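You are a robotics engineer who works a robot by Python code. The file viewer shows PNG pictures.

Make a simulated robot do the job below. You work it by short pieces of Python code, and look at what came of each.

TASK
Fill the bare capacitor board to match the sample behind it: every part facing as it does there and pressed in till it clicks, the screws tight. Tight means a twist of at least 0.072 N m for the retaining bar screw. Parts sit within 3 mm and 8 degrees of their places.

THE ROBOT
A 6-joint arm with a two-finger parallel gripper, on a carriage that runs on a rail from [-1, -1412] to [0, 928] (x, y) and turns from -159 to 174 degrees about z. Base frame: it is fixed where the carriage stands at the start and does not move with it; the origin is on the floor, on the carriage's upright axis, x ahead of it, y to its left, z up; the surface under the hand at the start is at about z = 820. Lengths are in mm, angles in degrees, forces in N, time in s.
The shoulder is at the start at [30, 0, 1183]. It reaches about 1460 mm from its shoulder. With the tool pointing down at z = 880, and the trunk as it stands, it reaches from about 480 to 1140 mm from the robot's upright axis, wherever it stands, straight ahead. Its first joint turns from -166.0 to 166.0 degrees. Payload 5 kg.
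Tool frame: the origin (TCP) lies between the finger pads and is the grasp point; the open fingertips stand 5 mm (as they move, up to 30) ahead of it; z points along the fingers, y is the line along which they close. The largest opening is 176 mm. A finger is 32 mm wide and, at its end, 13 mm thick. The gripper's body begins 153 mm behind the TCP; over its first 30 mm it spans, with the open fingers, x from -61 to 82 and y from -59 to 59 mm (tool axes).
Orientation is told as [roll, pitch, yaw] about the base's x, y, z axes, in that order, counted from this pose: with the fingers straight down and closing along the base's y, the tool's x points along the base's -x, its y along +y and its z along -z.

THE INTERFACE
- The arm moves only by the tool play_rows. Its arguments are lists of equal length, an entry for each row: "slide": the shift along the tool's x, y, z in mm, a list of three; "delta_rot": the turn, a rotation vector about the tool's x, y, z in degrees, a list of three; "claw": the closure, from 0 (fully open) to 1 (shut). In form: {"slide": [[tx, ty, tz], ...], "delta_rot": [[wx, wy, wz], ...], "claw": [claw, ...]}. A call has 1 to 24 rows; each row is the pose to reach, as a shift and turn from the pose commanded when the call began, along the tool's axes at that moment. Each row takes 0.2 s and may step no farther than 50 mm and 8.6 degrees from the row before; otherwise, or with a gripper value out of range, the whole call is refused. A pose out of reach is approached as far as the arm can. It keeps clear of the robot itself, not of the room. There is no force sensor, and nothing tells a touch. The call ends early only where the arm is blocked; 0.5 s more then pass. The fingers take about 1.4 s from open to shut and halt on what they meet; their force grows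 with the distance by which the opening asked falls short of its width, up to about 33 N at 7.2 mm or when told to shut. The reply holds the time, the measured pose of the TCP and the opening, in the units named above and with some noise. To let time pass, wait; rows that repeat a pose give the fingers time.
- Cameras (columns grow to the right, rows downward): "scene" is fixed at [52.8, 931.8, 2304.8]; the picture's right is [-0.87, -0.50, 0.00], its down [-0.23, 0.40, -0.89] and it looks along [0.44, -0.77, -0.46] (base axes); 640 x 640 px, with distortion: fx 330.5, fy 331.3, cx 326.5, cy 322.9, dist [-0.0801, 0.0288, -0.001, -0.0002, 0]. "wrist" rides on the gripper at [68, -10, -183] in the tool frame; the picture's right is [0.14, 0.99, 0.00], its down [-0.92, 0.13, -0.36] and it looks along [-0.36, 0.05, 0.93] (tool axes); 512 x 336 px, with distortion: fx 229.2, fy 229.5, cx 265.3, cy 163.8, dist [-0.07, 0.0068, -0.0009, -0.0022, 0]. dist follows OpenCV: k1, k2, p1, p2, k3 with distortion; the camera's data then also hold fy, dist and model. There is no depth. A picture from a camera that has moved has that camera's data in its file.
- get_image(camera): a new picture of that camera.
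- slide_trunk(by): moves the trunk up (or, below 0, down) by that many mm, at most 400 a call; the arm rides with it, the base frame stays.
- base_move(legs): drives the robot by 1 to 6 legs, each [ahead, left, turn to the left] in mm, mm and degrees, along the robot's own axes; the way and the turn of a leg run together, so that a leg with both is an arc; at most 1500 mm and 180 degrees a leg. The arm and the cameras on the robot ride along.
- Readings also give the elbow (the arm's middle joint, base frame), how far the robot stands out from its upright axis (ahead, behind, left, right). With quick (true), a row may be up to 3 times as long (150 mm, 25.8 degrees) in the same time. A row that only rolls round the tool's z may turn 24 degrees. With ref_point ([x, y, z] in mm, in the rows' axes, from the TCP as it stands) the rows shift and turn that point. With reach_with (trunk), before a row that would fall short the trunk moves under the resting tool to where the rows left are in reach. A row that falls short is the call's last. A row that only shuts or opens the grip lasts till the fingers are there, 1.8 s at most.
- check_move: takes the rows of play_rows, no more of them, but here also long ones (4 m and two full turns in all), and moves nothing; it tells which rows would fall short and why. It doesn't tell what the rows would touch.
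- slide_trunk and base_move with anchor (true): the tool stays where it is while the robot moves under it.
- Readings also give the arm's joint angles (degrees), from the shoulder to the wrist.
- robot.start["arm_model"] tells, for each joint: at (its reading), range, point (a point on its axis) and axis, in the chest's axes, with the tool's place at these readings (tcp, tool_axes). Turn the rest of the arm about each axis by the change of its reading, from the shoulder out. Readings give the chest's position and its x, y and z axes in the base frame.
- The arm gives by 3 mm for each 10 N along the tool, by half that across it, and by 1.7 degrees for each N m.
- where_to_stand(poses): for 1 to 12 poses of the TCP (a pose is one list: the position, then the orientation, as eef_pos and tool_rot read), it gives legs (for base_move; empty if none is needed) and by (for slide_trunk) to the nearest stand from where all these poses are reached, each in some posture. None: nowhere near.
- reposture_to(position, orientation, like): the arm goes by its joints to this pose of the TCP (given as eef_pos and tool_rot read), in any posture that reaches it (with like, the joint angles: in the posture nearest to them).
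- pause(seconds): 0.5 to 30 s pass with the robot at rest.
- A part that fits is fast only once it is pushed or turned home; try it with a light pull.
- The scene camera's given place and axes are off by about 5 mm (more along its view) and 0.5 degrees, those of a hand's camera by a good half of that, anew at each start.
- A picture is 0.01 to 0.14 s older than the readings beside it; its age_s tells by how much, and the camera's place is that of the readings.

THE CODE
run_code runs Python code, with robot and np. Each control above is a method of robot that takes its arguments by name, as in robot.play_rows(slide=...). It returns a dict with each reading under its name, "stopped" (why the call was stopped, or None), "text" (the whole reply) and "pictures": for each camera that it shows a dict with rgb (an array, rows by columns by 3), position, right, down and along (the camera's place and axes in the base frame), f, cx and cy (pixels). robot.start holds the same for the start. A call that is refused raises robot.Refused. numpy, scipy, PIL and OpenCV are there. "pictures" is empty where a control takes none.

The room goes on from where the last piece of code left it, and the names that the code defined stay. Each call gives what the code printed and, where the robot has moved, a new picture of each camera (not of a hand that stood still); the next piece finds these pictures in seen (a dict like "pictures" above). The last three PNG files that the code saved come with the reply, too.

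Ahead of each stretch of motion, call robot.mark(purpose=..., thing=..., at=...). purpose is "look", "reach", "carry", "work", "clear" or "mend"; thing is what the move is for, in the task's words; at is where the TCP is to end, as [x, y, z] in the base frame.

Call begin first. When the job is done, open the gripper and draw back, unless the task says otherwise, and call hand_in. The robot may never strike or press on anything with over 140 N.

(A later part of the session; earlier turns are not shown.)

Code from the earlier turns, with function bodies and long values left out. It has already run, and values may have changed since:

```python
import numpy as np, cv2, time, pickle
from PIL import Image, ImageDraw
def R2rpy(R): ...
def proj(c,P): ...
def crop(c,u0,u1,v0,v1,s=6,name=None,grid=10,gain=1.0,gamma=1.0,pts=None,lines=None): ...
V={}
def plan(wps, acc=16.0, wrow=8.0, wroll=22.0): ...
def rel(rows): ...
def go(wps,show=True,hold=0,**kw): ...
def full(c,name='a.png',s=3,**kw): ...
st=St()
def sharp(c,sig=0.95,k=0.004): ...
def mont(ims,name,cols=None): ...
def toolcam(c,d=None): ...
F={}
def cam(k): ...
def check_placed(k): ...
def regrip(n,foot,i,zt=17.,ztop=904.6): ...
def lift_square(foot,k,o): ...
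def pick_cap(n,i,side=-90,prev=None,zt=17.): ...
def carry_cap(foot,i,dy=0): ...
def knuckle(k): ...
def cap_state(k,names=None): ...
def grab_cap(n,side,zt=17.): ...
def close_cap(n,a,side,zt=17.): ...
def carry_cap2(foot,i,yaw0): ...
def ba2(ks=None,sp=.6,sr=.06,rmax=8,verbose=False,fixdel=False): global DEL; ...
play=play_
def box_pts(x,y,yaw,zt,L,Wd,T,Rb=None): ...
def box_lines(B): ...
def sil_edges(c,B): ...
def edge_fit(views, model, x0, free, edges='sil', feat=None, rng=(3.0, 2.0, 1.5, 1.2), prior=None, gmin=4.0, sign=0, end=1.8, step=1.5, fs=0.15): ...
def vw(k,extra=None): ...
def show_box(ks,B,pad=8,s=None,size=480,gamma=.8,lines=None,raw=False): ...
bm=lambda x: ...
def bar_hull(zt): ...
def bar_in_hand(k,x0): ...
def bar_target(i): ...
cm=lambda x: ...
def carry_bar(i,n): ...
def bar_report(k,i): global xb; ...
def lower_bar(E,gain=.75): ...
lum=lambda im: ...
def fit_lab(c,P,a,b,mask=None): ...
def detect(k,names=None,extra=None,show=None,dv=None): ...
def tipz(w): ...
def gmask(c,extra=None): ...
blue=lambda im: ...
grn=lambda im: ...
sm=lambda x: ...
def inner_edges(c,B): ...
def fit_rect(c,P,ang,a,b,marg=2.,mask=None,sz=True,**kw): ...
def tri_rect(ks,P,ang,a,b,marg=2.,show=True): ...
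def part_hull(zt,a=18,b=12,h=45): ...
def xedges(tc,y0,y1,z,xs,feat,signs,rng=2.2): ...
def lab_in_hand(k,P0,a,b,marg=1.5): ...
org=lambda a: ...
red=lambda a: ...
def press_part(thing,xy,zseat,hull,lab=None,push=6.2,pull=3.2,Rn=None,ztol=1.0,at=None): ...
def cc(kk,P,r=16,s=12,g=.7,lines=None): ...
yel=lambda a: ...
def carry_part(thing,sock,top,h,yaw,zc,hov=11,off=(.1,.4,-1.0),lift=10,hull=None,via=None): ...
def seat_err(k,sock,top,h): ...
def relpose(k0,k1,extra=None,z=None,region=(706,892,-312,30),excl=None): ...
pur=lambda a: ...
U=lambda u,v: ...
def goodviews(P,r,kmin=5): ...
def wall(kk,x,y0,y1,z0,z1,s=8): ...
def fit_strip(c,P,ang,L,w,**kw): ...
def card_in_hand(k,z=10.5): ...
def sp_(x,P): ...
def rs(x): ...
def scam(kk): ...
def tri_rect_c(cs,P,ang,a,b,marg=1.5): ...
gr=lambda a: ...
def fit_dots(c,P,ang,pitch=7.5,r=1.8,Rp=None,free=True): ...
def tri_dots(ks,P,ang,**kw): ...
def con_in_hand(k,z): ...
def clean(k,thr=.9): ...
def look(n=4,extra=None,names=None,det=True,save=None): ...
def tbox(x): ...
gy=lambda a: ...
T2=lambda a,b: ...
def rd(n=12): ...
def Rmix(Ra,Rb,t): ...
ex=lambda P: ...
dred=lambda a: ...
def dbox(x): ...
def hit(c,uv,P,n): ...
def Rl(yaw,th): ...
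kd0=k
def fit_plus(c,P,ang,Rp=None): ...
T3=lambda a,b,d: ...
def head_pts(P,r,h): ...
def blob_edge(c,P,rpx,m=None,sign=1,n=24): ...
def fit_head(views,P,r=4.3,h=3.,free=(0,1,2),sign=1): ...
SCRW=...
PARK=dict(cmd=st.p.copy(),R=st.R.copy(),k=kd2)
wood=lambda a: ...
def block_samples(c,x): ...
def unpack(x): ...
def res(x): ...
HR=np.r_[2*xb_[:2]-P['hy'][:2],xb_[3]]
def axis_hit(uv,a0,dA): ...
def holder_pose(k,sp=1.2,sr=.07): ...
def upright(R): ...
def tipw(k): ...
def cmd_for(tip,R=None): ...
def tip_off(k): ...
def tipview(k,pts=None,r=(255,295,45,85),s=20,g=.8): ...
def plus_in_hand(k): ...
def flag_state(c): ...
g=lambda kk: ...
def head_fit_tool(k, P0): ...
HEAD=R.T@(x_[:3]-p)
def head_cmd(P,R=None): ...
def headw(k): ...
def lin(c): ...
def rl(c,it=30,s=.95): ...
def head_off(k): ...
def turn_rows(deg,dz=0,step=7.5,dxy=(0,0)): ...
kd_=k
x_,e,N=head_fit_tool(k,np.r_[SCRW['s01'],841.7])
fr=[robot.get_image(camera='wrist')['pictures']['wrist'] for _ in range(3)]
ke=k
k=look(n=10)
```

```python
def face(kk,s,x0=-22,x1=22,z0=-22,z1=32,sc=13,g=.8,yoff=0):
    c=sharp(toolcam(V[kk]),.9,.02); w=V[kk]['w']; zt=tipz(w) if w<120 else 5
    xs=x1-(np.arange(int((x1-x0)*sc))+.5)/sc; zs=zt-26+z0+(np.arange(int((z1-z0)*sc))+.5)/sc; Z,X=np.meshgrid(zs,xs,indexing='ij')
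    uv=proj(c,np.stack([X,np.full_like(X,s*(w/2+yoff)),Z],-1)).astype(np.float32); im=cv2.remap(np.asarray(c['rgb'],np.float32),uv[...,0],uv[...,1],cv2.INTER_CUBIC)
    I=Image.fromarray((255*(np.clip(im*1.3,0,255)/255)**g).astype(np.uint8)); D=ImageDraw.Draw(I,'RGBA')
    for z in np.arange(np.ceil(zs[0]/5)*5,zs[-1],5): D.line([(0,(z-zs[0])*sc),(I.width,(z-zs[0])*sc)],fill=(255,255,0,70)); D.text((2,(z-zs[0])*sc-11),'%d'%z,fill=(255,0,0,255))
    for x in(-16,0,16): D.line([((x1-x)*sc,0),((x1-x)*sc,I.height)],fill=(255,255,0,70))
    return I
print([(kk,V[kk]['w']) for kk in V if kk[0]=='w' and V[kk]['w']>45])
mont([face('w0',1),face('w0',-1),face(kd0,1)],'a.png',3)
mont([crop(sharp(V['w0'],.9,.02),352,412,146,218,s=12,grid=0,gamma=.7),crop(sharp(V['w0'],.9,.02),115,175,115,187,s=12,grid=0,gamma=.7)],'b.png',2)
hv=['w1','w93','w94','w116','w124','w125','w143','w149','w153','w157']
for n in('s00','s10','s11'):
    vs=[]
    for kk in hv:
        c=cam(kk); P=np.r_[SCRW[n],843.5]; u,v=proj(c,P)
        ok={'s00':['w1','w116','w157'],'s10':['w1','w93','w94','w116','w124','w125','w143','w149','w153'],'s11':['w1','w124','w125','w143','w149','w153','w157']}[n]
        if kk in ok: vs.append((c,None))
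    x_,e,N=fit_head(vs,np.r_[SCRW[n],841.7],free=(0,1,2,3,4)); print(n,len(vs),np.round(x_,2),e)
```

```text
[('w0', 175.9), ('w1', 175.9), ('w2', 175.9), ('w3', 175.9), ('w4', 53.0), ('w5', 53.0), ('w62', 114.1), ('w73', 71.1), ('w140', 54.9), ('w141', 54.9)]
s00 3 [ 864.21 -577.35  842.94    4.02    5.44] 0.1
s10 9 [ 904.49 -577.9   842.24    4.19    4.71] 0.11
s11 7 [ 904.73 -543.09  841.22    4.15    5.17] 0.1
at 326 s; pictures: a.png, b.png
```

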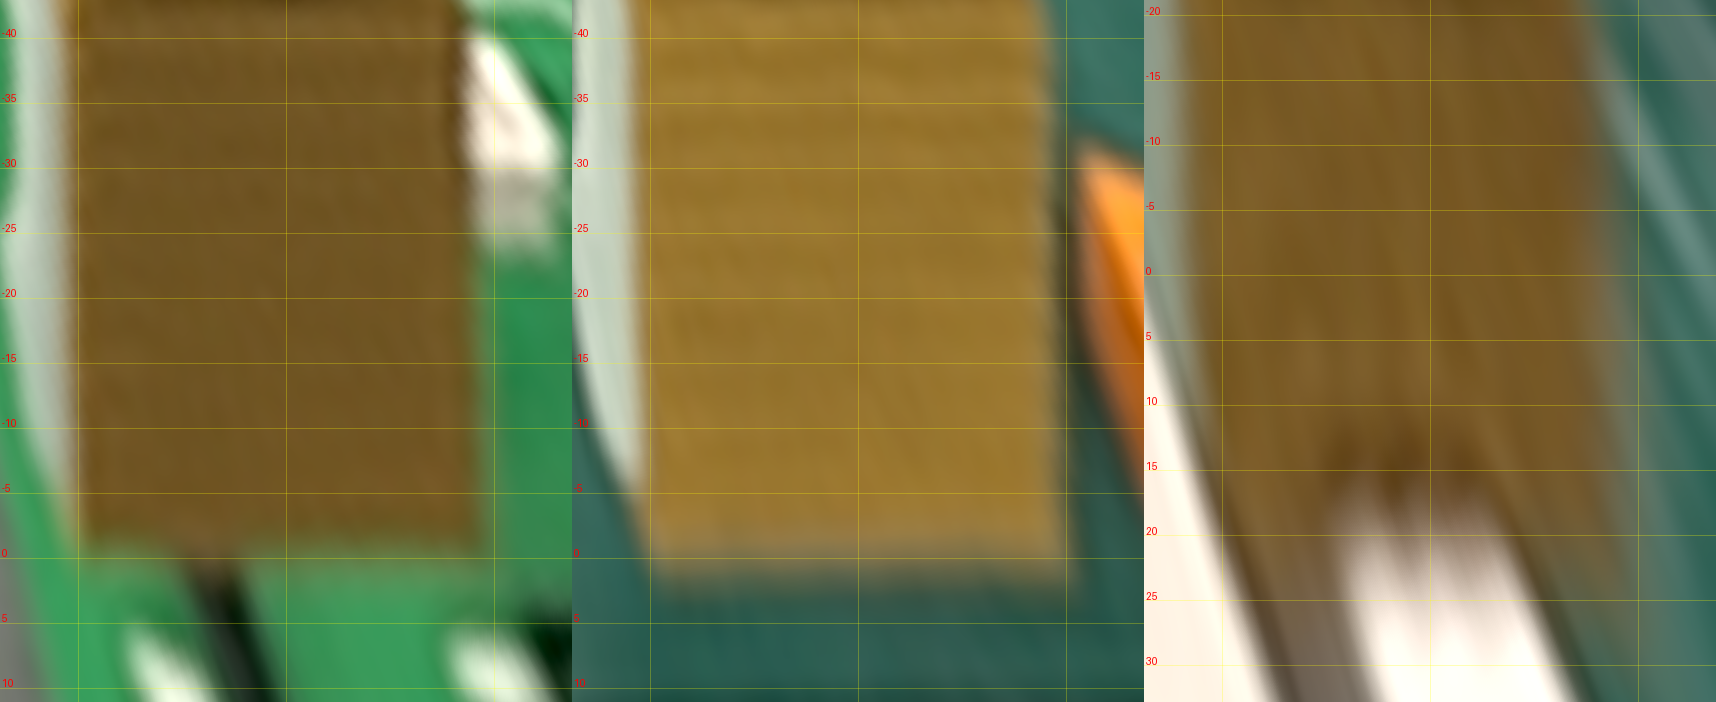

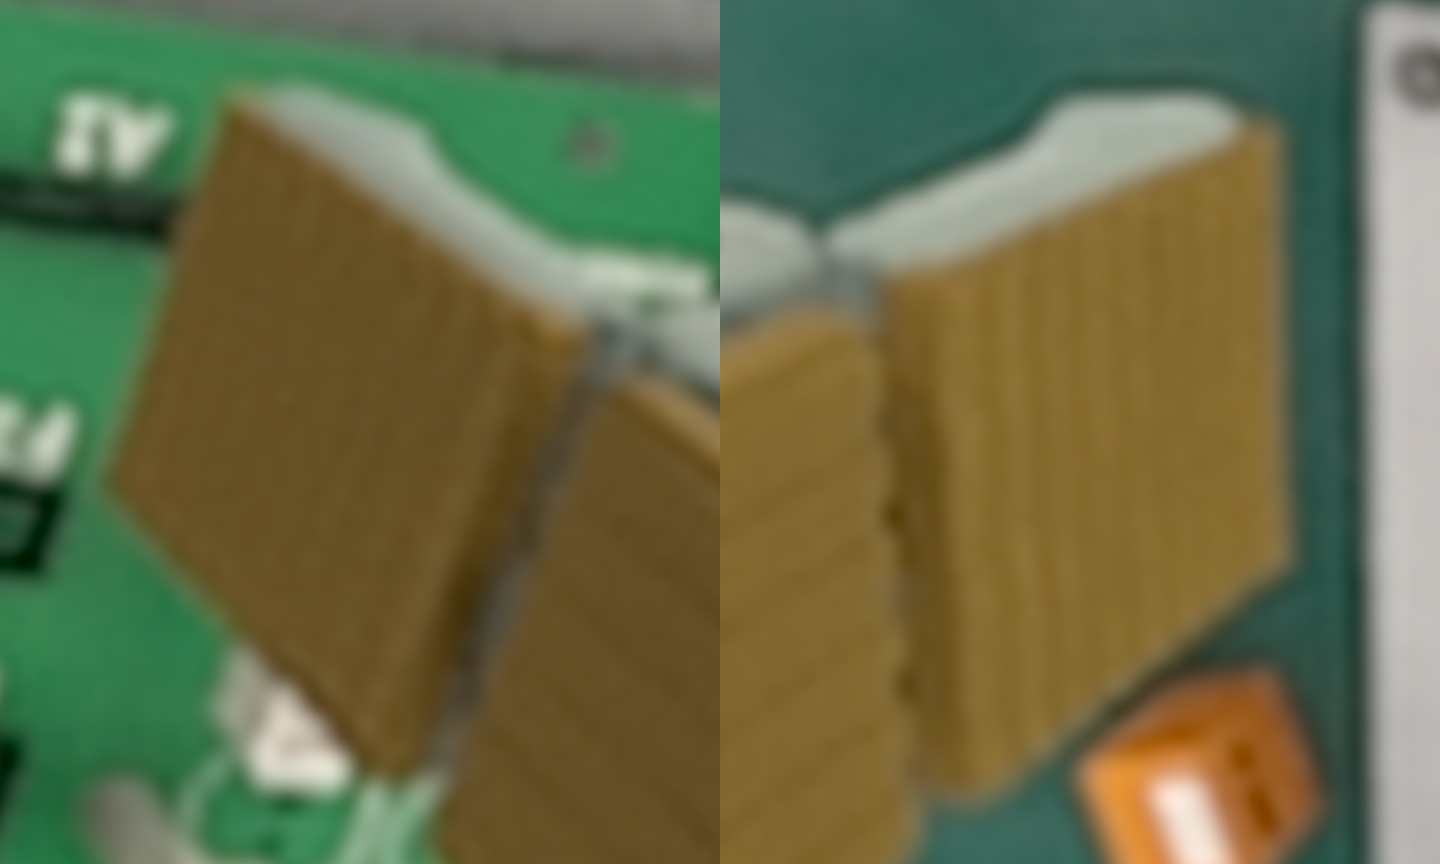

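```python
import inspect, time
import glob
from PIL import Image
a=robot.get_image(camera='wrist'); b=robot.get_image(camera='scene')
print(a['text'])
Image.fromarray(a['pictures']['wrist']['rgb']).resize((1536,1008),Image.LANCZOS).save('a.png')
Image.fromarray(b['pictures']['scene']['rgb']).resize((1280,1280),Image.LANCZOS).save('b.png')
print(sorted(glob.glob('*.png'))[:200])
```

```text
taken
['a.png', 'b.png', 'c.png']
at 326 s; pictures: a.png, b.png
```

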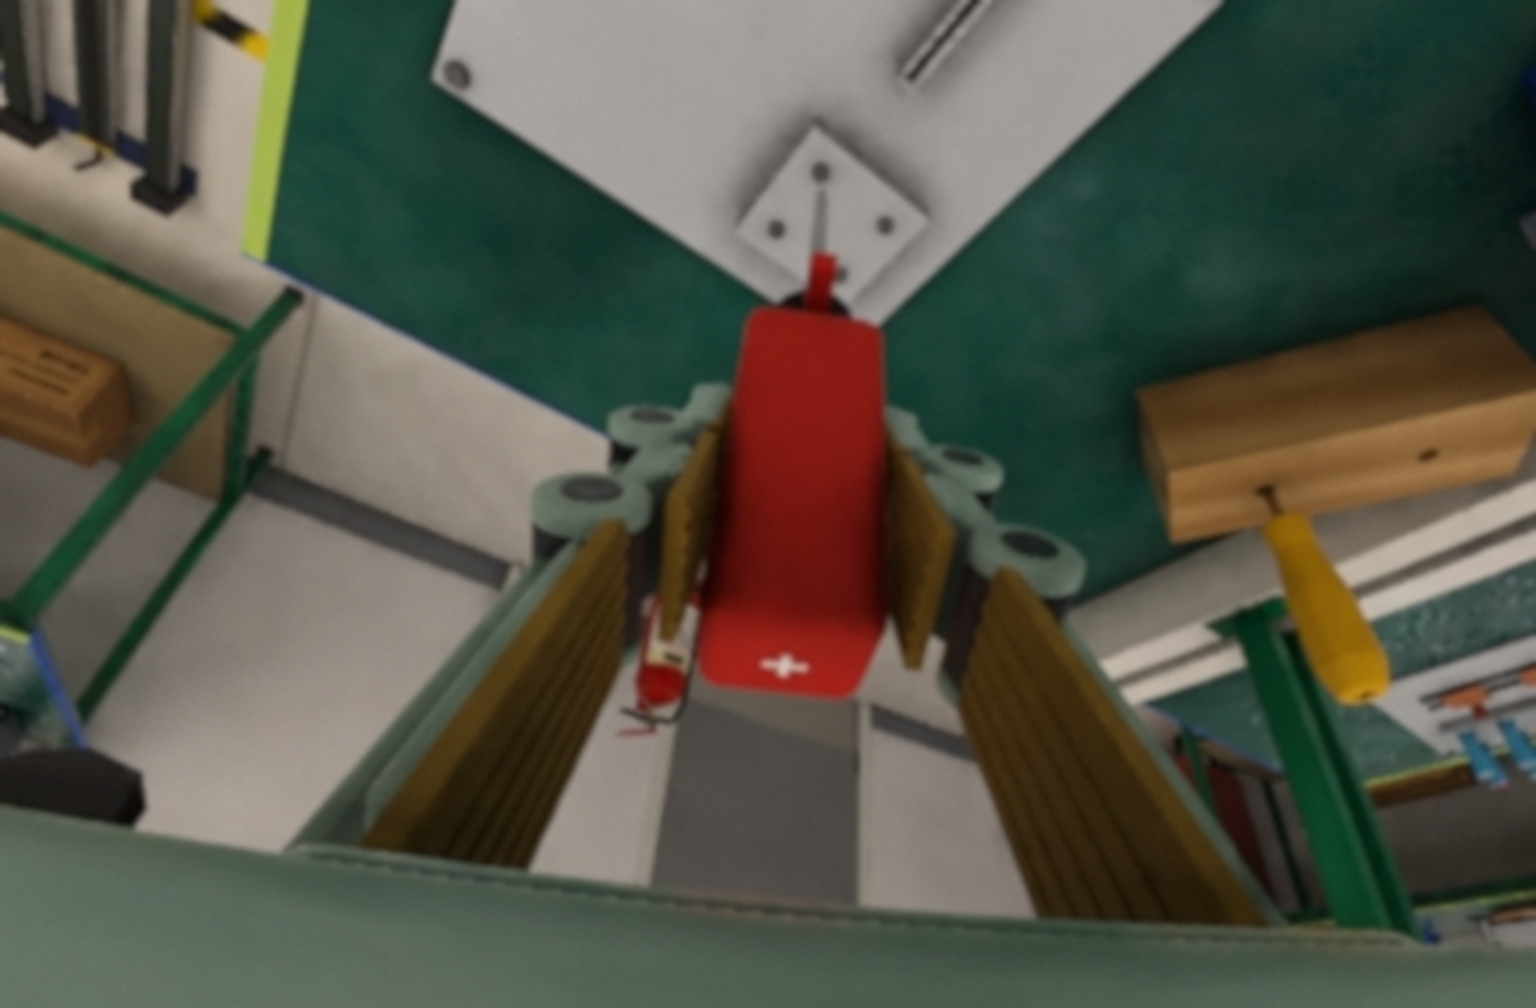

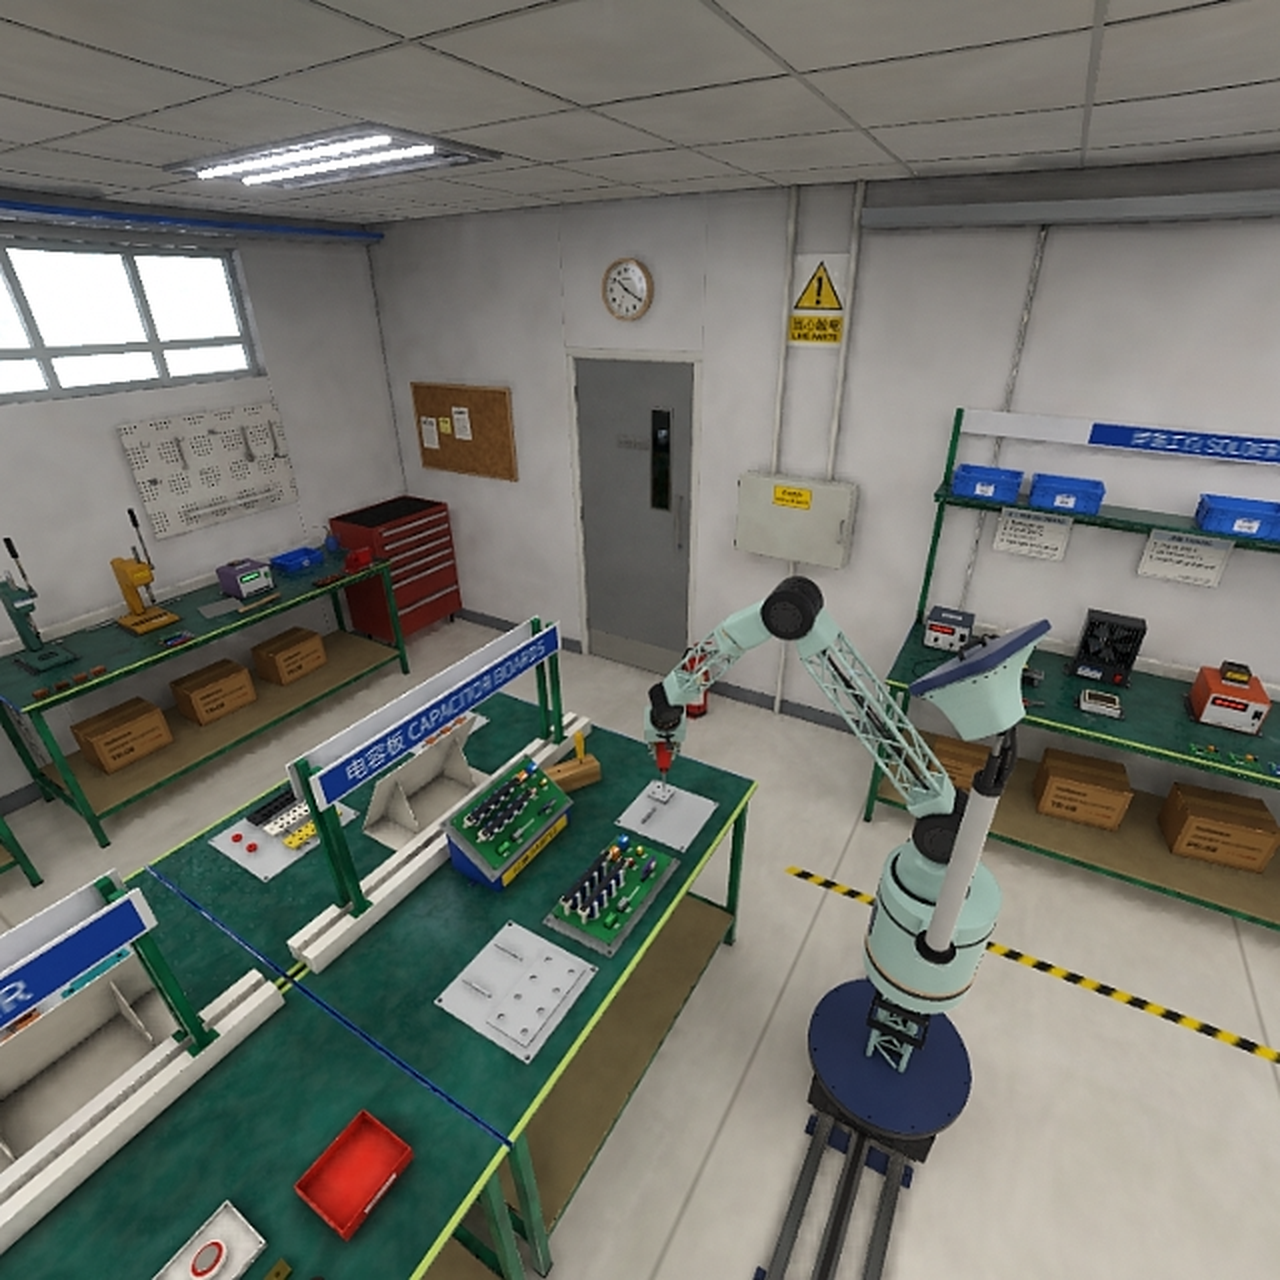

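```python
import re
allsrc={f:open(f).read() for f in glob.glob('lib*.py')}
def src(nm):
    out=None
    for f in sorted(allsrc,key=lambda s:int(re.sub(r'\D','',s) or 1)):
        m=re.search(r'^def %s\(.*?(?=^\S|\Z)'%nm,allsrc[f][:],re.S|re.M) 
        i=allsrc[f].find('def %s('%nm)
        if i>=0:
            rest=allsrc[f][i:].split('\n'); L=[rest[0]]
            for l in rest[1:]:
                if l and not l.startswith((' ','\t')): break
                L.append(l)
            out='# '+f+'\n'+'\n'.join(L)
    if out is None:
        try: out=inspect.getsource(globals()[nm])
        except Exception as e: out='?? '+nm
    print(out)
for nm in ['go','plan','rel','grip','note','chk','snap','cam','pose','offs','toolcam','cor','pnp','detect','clean','Ry','tipz','gmask']:
    src(nm)
```

```text
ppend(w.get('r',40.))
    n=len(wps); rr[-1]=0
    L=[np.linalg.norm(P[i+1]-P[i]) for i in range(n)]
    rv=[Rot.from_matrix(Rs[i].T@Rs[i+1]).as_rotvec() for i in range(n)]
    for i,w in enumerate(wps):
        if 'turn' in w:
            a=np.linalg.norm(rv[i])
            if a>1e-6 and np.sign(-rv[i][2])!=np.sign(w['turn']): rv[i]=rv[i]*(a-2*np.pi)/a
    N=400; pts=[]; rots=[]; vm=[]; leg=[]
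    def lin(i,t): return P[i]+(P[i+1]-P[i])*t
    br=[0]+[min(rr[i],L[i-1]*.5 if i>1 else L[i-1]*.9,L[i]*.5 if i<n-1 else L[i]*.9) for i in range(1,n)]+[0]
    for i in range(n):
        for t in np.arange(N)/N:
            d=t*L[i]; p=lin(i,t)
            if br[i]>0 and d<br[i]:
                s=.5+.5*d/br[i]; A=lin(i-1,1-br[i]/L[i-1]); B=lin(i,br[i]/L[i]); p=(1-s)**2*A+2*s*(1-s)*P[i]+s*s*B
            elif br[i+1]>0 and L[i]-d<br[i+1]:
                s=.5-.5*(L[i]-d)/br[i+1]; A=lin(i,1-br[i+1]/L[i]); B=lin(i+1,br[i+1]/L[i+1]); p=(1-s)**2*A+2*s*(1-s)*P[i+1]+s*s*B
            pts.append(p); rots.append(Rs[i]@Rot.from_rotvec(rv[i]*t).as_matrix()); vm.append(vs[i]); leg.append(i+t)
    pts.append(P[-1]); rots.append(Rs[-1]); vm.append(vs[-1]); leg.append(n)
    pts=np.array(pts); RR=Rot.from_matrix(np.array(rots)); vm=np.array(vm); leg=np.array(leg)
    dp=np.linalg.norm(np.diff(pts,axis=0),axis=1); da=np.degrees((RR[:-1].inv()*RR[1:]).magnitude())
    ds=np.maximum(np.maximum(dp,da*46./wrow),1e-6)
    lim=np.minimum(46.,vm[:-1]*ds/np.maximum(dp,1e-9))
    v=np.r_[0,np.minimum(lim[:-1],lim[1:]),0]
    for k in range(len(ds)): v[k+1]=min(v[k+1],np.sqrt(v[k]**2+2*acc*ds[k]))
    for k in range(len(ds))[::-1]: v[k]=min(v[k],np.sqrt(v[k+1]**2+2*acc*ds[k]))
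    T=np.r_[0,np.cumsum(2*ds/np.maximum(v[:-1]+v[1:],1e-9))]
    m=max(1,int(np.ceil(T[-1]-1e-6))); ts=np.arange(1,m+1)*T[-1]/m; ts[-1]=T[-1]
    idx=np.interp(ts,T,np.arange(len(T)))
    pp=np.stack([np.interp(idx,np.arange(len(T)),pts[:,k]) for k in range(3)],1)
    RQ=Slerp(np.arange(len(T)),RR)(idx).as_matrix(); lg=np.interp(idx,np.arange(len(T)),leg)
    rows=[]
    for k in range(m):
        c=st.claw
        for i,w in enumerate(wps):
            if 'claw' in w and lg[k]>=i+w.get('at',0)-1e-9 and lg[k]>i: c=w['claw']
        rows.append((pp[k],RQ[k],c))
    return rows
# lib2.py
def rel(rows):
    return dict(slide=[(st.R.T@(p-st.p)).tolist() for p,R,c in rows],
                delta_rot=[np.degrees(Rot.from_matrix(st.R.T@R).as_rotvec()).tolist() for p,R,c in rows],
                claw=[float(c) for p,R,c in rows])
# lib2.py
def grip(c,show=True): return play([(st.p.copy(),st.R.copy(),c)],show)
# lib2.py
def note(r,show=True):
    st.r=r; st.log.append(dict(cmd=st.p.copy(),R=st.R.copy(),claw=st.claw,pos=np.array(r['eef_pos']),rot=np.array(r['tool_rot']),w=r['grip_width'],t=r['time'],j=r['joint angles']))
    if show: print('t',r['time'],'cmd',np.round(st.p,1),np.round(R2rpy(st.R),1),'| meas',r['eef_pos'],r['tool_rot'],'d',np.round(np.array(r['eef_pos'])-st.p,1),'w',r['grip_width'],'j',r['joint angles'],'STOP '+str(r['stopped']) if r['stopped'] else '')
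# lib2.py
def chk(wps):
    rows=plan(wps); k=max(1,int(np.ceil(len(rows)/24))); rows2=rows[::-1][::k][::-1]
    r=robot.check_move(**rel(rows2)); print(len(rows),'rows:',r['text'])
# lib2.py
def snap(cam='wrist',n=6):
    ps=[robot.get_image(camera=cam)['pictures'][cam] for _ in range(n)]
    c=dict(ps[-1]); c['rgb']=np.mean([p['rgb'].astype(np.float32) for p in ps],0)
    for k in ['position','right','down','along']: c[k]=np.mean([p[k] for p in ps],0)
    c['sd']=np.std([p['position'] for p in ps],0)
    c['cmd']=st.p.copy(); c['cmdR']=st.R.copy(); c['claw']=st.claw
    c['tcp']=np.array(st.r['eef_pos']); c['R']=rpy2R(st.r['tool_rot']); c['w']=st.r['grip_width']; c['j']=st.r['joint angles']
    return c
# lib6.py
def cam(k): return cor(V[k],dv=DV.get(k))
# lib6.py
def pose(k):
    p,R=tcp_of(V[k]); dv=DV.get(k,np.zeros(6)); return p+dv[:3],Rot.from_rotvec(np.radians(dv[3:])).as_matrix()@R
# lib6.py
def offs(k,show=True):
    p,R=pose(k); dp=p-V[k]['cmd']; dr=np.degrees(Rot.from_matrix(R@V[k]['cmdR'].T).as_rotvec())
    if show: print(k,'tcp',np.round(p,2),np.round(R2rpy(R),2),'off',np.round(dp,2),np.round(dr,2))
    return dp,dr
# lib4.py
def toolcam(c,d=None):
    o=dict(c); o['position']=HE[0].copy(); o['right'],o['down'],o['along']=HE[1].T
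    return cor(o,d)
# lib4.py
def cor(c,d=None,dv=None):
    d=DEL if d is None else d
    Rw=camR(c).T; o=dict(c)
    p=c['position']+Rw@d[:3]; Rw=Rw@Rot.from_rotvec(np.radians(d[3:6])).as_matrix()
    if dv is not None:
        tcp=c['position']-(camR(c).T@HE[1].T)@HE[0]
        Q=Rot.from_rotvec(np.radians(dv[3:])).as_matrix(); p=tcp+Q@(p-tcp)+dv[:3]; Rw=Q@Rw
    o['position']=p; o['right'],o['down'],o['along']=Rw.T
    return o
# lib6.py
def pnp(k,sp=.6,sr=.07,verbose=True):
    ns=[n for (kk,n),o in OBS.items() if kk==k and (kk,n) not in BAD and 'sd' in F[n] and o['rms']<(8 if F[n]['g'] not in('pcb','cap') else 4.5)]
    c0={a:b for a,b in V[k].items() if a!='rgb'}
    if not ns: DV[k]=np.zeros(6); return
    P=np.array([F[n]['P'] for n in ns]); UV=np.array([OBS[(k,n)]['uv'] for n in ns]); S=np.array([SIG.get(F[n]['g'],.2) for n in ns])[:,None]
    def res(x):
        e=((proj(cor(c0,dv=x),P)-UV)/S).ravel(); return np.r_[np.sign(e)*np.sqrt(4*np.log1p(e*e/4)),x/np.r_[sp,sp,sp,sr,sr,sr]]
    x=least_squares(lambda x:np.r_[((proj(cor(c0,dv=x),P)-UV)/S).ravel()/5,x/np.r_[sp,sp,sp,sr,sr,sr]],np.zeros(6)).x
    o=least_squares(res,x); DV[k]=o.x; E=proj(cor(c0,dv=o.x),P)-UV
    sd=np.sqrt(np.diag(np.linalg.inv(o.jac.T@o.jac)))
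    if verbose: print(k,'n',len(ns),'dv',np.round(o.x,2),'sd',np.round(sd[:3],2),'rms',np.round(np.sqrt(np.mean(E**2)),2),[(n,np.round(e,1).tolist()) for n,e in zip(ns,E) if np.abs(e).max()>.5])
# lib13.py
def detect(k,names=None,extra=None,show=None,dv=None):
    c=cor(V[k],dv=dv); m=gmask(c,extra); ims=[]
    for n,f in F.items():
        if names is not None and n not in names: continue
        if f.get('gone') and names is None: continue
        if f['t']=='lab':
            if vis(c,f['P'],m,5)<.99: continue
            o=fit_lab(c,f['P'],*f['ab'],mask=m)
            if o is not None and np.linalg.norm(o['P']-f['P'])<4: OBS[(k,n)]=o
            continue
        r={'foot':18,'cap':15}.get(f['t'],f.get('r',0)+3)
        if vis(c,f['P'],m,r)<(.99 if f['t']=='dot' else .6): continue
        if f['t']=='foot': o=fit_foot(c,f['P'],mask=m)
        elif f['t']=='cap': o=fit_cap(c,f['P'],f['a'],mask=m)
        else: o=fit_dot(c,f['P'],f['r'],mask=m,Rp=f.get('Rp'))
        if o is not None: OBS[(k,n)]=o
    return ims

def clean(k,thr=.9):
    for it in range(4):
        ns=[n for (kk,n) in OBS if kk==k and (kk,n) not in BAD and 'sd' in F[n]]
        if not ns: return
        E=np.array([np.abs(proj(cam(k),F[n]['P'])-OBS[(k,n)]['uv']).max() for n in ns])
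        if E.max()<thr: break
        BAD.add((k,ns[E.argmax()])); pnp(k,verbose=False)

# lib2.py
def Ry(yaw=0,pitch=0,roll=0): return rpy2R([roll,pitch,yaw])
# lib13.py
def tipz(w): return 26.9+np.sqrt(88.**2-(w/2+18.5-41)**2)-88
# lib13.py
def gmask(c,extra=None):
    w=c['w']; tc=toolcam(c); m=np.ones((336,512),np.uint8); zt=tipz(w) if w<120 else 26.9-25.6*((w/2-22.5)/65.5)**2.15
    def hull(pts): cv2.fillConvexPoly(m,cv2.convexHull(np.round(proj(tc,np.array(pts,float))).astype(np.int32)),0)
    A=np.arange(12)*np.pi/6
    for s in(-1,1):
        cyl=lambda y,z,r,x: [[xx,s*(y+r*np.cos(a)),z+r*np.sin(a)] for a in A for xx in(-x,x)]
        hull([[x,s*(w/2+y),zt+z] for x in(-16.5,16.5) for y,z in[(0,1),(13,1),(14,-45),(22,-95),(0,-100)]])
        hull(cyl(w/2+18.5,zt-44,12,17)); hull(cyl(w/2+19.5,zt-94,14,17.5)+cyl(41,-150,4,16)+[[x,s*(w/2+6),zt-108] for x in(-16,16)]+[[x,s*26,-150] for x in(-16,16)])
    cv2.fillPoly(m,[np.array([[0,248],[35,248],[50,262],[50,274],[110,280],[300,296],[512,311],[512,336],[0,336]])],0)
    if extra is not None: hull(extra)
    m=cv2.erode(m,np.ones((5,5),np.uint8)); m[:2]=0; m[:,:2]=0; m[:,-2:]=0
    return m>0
at 326 s; pictures: none, as the robot has not moved
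```

```python
for nm in ['rfit','fit_head','head_pts','head_fit_tool','fit_plus','edge_fit','plus_in_hand','flag_state','rl','relpose','mont','cc','full','sharp','show_box','bm','sm','box_pts','fit_dot','tri_dots','fk','ik']:
    src(nm)
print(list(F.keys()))
```

```text
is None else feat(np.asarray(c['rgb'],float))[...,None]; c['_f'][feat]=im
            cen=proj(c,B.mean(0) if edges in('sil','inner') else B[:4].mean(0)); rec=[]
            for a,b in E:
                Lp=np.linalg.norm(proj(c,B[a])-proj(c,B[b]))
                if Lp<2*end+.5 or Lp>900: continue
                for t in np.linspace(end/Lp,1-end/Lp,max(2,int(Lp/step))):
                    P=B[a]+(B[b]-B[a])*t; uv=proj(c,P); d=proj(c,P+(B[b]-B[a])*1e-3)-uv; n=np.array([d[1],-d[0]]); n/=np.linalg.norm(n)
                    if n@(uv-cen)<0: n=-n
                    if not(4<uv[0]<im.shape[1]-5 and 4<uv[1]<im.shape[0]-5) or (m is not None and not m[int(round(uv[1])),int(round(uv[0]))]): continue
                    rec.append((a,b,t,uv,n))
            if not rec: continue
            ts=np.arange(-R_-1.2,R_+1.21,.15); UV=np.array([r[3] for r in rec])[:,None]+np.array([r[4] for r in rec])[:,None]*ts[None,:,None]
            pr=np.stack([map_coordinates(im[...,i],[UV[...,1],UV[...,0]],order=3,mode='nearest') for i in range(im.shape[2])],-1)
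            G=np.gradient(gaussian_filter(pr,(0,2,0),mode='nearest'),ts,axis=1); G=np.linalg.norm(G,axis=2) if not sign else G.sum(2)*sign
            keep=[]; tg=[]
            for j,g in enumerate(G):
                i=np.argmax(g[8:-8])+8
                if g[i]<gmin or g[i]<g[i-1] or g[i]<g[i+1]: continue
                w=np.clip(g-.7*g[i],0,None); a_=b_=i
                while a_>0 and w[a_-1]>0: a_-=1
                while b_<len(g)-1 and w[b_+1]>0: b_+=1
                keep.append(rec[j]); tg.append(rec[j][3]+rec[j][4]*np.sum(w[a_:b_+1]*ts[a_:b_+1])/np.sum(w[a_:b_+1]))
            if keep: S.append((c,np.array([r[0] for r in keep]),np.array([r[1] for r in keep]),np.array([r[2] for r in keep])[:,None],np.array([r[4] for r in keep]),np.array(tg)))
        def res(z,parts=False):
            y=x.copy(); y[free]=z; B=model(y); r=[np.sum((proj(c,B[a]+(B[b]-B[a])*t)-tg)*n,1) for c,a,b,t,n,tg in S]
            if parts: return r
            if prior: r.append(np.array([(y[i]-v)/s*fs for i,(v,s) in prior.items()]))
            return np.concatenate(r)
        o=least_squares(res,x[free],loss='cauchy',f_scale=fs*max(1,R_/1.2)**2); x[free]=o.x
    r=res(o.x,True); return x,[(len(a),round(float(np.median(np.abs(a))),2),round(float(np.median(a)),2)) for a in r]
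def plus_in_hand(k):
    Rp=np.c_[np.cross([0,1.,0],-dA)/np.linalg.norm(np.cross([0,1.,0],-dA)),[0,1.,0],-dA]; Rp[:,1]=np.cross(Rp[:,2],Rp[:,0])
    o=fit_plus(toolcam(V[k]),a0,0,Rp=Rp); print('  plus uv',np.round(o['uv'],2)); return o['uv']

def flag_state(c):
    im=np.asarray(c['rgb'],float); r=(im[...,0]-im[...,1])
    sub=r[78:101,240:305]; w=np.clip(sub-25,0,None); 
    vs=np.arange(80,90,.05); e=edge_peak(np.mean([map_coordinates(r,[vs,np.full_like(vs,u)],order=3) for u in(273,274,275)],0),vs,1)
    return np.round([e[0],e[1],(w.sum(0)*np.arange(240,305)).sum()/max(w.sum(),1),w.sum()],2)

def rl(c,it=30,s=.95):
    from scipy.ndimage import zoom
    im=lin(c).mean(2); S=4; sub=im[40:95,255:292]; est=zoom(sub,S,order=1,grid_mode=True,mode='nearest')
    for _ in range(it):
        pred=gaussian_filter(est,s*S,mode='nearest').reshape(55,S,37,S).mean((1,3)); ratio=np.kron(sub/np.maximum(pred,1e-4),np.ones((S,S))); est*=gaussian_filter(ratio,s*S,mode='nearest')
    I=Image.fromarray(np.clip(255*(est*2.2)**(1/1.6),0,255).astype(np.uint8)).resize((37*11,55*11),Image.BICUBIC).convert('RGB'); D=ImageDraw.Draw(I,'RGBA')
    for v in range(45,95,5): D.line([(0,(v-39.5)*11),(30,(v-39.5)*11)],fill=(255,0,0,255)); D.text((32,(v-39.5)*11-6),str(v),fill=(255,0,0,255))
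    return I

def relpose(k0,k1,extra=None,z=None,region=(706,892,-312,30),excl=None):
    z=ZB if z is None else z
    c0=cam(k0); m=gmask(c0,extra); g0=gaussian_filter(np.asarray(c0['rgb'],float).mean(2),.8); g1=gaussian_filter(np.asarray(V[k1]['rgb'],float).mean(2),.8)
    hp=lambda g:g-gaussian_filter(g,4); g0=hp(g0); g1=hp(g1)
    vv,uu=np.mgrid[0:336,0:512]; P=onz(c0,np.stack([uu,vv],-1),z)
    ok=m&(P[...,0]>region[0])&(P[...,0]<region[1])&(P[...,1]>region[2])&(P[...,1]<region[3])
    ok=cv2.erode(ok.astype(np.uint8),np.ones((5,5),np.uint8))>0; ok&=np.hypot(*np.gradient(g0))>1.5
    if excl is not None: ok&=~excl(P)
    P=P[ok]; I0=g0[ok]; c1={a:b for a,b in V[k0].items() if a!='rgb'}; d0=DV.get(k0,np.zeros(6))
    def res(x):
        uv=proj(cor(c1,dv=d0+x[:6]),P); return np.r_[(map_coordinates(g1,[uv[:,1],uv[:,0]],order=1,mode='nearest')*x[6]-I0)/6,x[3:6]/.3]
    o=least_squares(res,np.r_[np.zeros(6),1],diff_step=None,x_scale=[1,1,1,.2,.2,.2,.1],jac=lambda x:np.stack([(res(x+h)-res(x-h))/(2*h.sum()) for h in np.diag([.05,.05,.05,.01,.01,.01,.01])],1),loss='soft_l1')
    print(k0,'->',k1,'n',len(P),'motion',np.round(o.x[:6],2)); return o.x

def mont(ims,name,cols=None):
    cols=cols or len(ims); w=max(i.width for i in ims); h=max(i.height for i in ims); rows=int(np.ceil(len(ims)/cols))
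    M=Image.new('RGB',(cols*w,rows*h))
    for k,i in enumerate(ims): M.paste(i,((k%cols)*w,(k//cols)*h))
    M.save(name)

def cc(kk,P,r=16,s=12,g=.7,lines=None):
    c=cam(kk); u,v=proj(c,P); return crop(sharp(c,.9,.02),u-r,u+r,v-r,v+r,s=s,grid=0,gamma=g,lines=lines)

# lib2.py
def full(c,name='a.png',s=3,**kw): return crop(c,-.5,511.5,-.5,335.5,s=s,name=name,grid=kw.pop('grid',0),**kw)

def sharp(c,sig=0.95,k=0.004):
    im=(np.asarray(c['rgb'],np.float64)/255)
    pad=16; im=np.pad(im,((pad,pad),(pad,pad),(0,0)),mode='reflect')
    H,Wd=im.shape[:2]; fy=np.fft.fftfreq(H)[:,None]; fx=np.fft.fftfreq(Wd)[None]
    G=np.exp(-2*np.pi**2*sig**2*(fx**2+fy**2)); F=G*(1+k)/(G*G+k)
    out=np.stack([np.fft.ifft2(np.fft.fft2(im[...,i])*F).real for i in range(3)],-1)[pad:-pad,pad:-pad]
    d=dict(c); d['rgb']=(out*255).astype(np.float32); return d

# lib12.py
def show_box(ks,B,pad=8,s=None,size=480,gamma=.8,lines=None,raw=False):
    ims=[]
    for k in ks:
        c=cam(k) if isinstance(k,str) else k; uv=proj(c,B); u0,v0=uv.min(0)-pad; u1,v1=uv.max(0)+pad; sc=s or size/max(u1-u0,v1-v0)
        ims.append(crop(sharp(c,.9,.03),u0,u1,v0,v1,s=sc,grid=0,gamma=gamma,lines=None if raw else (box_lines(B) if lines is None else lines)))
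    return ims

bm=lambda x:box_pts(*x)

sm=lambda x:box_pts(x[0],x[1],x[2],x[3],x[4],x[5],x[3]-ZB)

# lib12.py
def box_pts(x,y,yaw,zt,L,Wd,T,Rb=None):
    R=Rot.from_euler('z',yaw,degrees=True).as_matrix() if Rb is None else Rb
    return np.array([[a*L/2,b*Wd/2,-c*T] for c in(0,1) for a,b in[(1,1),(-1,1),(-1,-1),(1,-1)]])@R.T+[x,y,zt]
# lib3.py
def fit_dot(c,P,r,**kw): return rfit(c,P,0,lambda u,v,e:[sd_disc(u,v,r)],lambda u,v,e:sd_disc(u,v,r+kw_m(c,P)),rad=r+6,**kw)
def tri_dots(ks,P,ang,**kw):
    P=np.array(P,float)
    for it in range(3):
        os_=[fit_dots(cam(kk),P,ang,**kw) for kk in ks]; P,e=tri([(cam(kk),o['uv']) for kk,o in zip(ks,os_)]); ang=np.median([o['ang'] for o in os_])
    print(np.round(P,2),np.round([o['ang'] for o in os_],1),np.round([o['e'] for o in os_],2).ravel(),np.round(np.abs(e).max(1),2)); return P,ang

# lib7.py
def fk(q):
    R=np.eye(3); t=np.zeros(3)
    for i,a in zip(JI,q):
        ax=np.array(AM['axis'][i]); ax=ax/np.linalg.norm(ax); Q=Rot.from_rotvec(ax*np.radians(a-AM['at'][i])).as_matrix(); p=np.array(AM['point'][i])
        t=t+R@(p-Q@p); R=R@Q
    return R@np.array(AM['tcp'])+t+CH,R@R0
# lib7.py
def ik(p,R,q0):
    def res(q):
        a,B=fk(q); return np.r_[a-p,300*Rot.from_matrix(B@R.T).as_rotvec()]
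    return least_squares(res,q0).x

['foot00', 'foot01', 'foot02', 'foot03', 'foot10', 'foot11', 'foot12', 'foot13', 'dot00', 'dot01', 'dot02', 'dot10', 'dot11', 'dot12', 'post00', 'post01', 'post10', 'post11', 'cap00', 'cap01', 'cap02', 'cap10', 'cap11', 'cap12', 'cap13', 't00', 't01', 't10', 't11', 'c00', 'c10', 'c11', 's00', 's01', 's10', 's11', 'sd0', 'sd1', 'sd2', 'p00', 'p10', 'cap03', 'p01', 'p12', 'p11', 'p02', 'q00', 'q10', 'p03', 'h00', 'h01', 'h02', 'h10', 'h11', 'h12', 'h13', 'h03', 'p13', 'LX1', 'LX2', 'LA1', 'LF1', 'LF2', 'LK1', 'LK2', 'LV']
at 326 s; pictures: none, as the robot has not moved
```

```python
for k in ['w%d'%i for i in range(136,158)]:
    print(k,np.round(V[k]['cmd'],1),np.round(R2rpy(V[k]['cmdR']),1),V[k]['w'])
ims=[]
for k in ['w139','w140','w141','w142']:
    ims.append(full(sharp(cam(k),.9,.02),name=None,s=1.7))
mont(ims,'a.png',2)
```

```text
w136 [737.5 -87.3 883.8] [ 0.   0.  -0.5] 32.1
w137 [737.5 -87.3 892.6] [ 0.   0.  -0.5] 32.1
w138 [737.5 -87.5 879.8] [ 0.   0.  -0.5] 32.1
w139 [737.5 -87.5 891.4] [ 0.   0.  -0.5] 32.1
w140 [1159.7 -402.6 1085.3] [  0. -30. -29.] 54.9
w141 [1205.1 -426.4  990.6] [  0. -30. -29.] 54.9
w142 [1205.7 -425.4  990.6] [  0. -30. -29.] 41.7
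w143 [ 864.7 -542.9 1038. ] [ -0. -30. -90.] 41.7
w144 [ 865.6 -542.2 1020.1] [  0.3 -28.9 -90.2] 41.7
w145 [ 865.8 -541.4 1011.1] [  0.3 -28.9 -90.2] 41.7
w146 [ 865.4 -541.4 1007.9] [  0.3 -28.9 -90.2] 41.7
w147 [ 865.4 -541.7 1004.9] [  0.3 -28.9 -90.2] 41.7
w148 [ 865.4 -541.7 1049.9] [  0.3 -28.9 -90.2] 41.7
w149 [ 865.4 -541.7 1049.9] [  0.3 -28.9 -90.2] 41.7
w150 [ 865.1 -541.2 1013.2] [  0.3 -28.9 -90.2] 41.7
w151 [ 865.  -542.3 1012. ] [  0.3 -28.9 -90.2] 41.7
w152 [ 865.5 -542.1 1006. ] [  0.3 -28.9 -90.2] 41.7
w153 [ 865.3 -542.  1006. ] [   0.3  -28.9 -120.2] 41.7
w154 [ 865.7 -542.1 1006. ] [  0.3 -28.9 -60.2] 41.7
w155 [ 865.  -542.2 1013. ] [  0.3 -28.9 -60.2] 41.7
w156 [ 865.3 -542.5 1000.8] [  0.3 -28.9 -60.2] 41.7
w157 [ 864.7 -541.6 1030. ] [  0.3 -28.9 -60.2] 41.7
at 326 s; pictures: a.png
```

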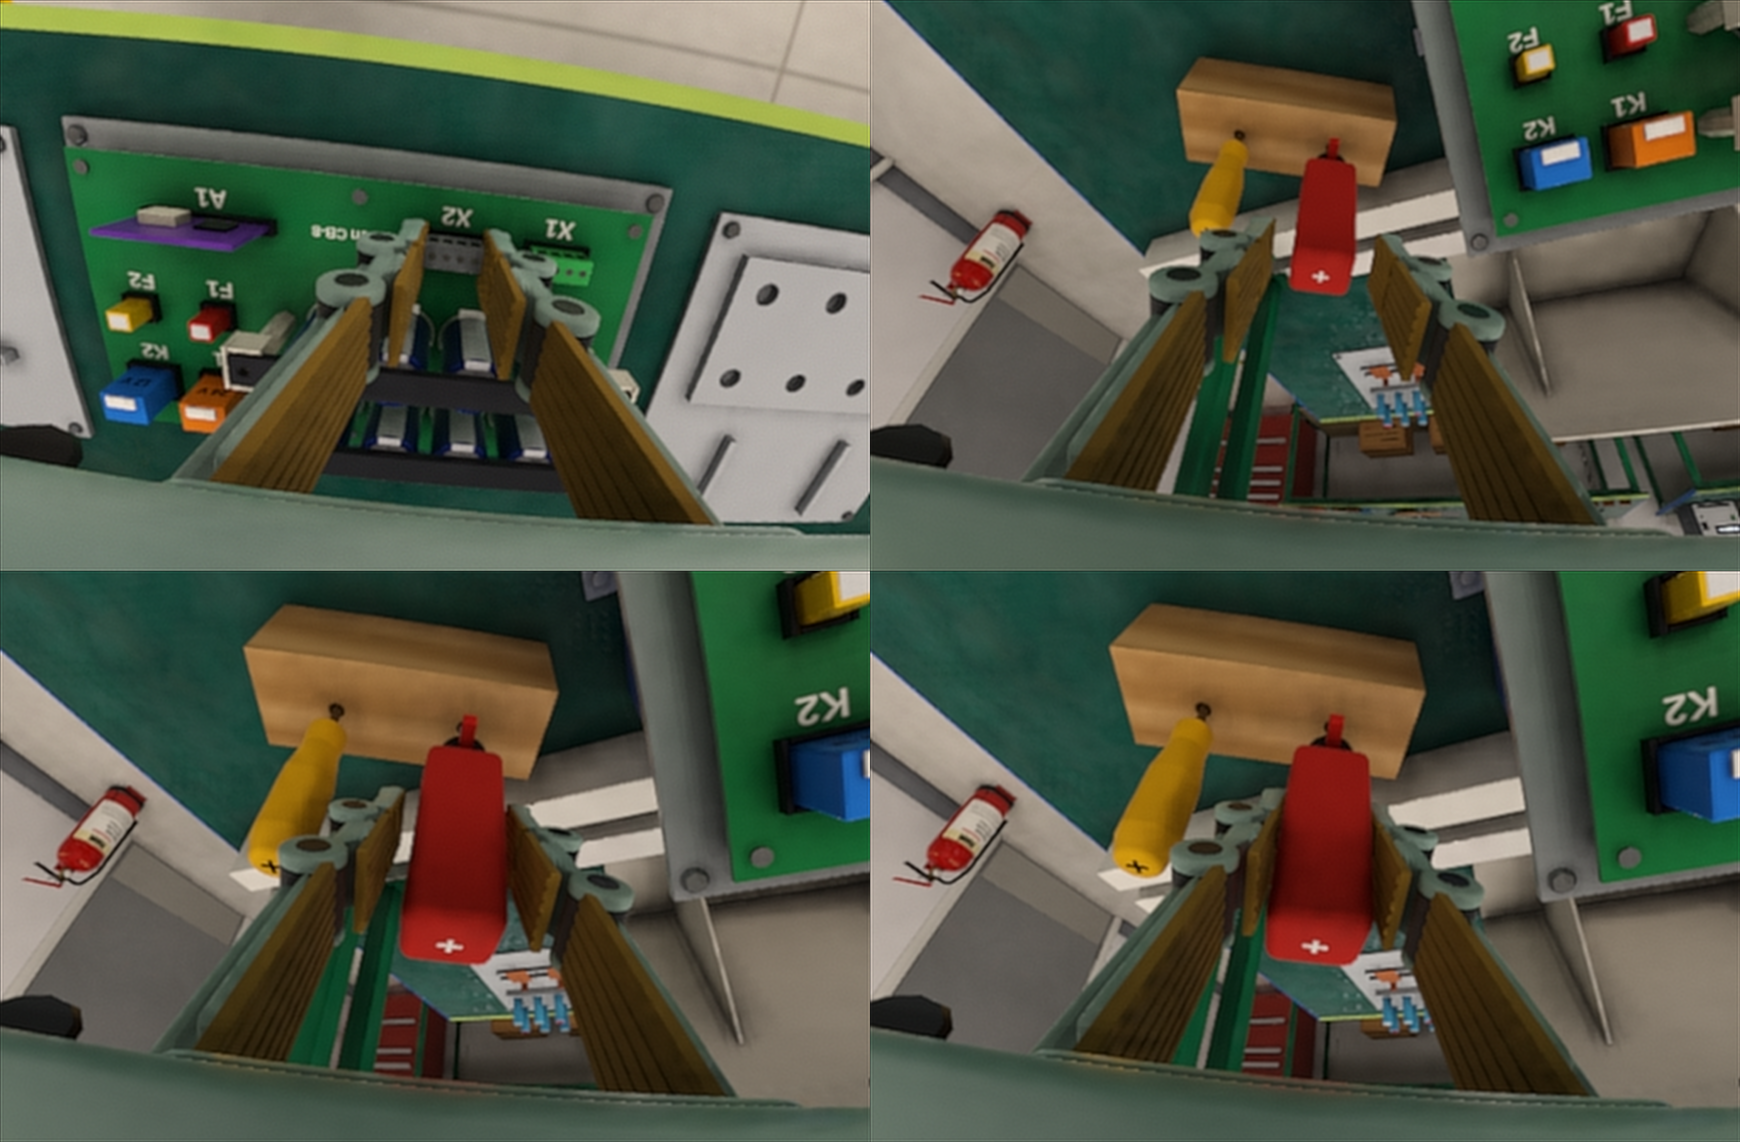

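```python
RP=PARK['R']
# keep the driver upright in its present seat in the hand
robot.mark(purpose='carry',thing='screwdriver',at=[1206,-427,991])
B=PARK['cmd']+[0,0,78]
rows=plan([dict(p=np.array([900,-524,1058.]),R=Rmix(st.R,RP,.12),r=40),dict(p=PARK['cmd']+[-60,26,92],R=RP,r=45),dict(p=B,R=RP,v=22)])
print(len(rows)); 
for p,R,c in rows: print(np.round(p,1),np.round(p+R@HEAD,1),np.round(R2rpy(R),1))
print(robot.check_move(**rel(rows))['text'])
```

```text
13
[ 870.  -539.  1034.2] [ 869.9 -538.6  868.9] [  0.3 -28.9 -59.6]
[ 886.5 -530.7 1045.6] [ 886.5 -530.5  880.3] [  0.3 -29.  -57.9]
[ 916.7 -515.5 1058.2] [ 916.9 -515.6  892.9] [  0.3 -29.1 -54.6]
[ 955.5 -495.9 1063.6] [ 955.9 -496.3  898.2] [  0.3 -29.3 -50.3]
[ 994.3 -476.1 1067.4] [ 995.1 -476.9  902.1] [  0.3 -29.4 -45.9]
[1033.2 -456.4 1071.3] [1034.3 -457.5  906. ] [  0.2 -29.6 -41.6]
[1072.1 -436.7 1075.2] [1073.5 -438.1  909.9] [  0.2 -29.7 -37.2]
[1110.3 -417.5 1079. ] [1112.  -419.2  913.7] [  0.1 -29.9 -33. ]
[1140.5 -409.2 1079.5] [1142.5 -411.1  914.2] [  0.  -30.  -29.6]
[1161.7 -409.8 1077.6] [1163.7 -411.7  912.3] [  0. -30. -29.]
[1181.6 -415.1 1074.2] [1183.6 -417.   908.9] [  0. -30. -29.]
[1199.2 -422.6 1070.1] [1201.2 -424.5  904.8] [  0. -30. -29.]
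[1205.7 -425.4 1068.6] [1207.7 -427.3  903.3] [  0. -30. -29.]
every row is in reach
at 326 s; pictures: scene, wrist
```

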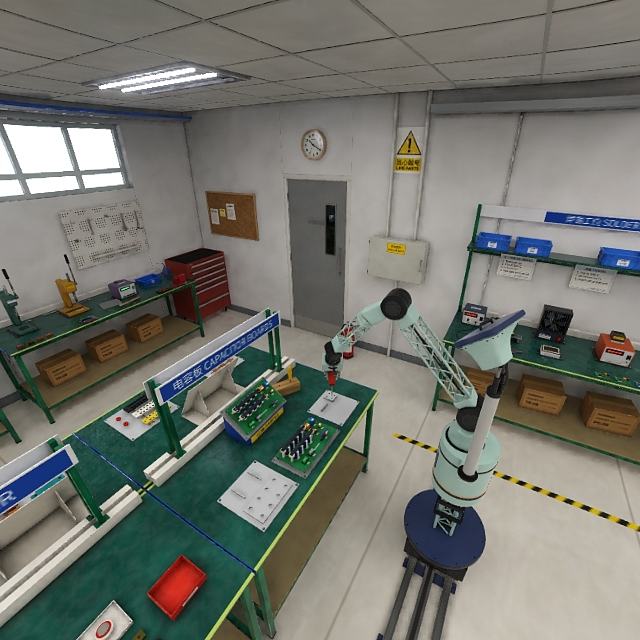

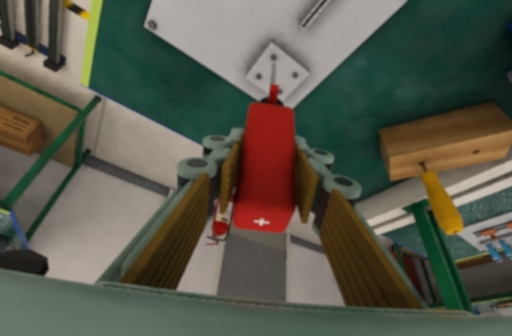

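```python
play(rows)
k=look(det=False)
c=cam(k)
full(sharp(c,.9,.02),'a.png')
print(proj(c,HR),proj(toolcam(V[k]),HEAD))
mont([rl(V[k]),rl(V['w157']),cc(k,HR,r=25,s=12)],'b.png')
plus_in_hand(k)
```

```text
t 329.3 cmd [1205.7 -425.4 1068.6] [  0. -30. -29.] | meas [1206.1, -428.3, 1067.3] [0.3, -29.9, -29.2] d [ 0.4 -2.9 -1.3] w 41.7 j [-5.3, 58.9, 0.0, 51.9, -22.9, 46.1, 47.1] 
w158 tcp [1205.85 -427.55 1066.21] [  0.19 -29.88 -29.24] off [ 0.19 -2.15 -2.39] [ 0.2   0.03 -0.15]
[272.87681341  60.90025481] [273.4180229   64.10352442]
  plus uv [261.08 221.59]
at 329 s; pictures: scene, wrist, a.png, b.png
```

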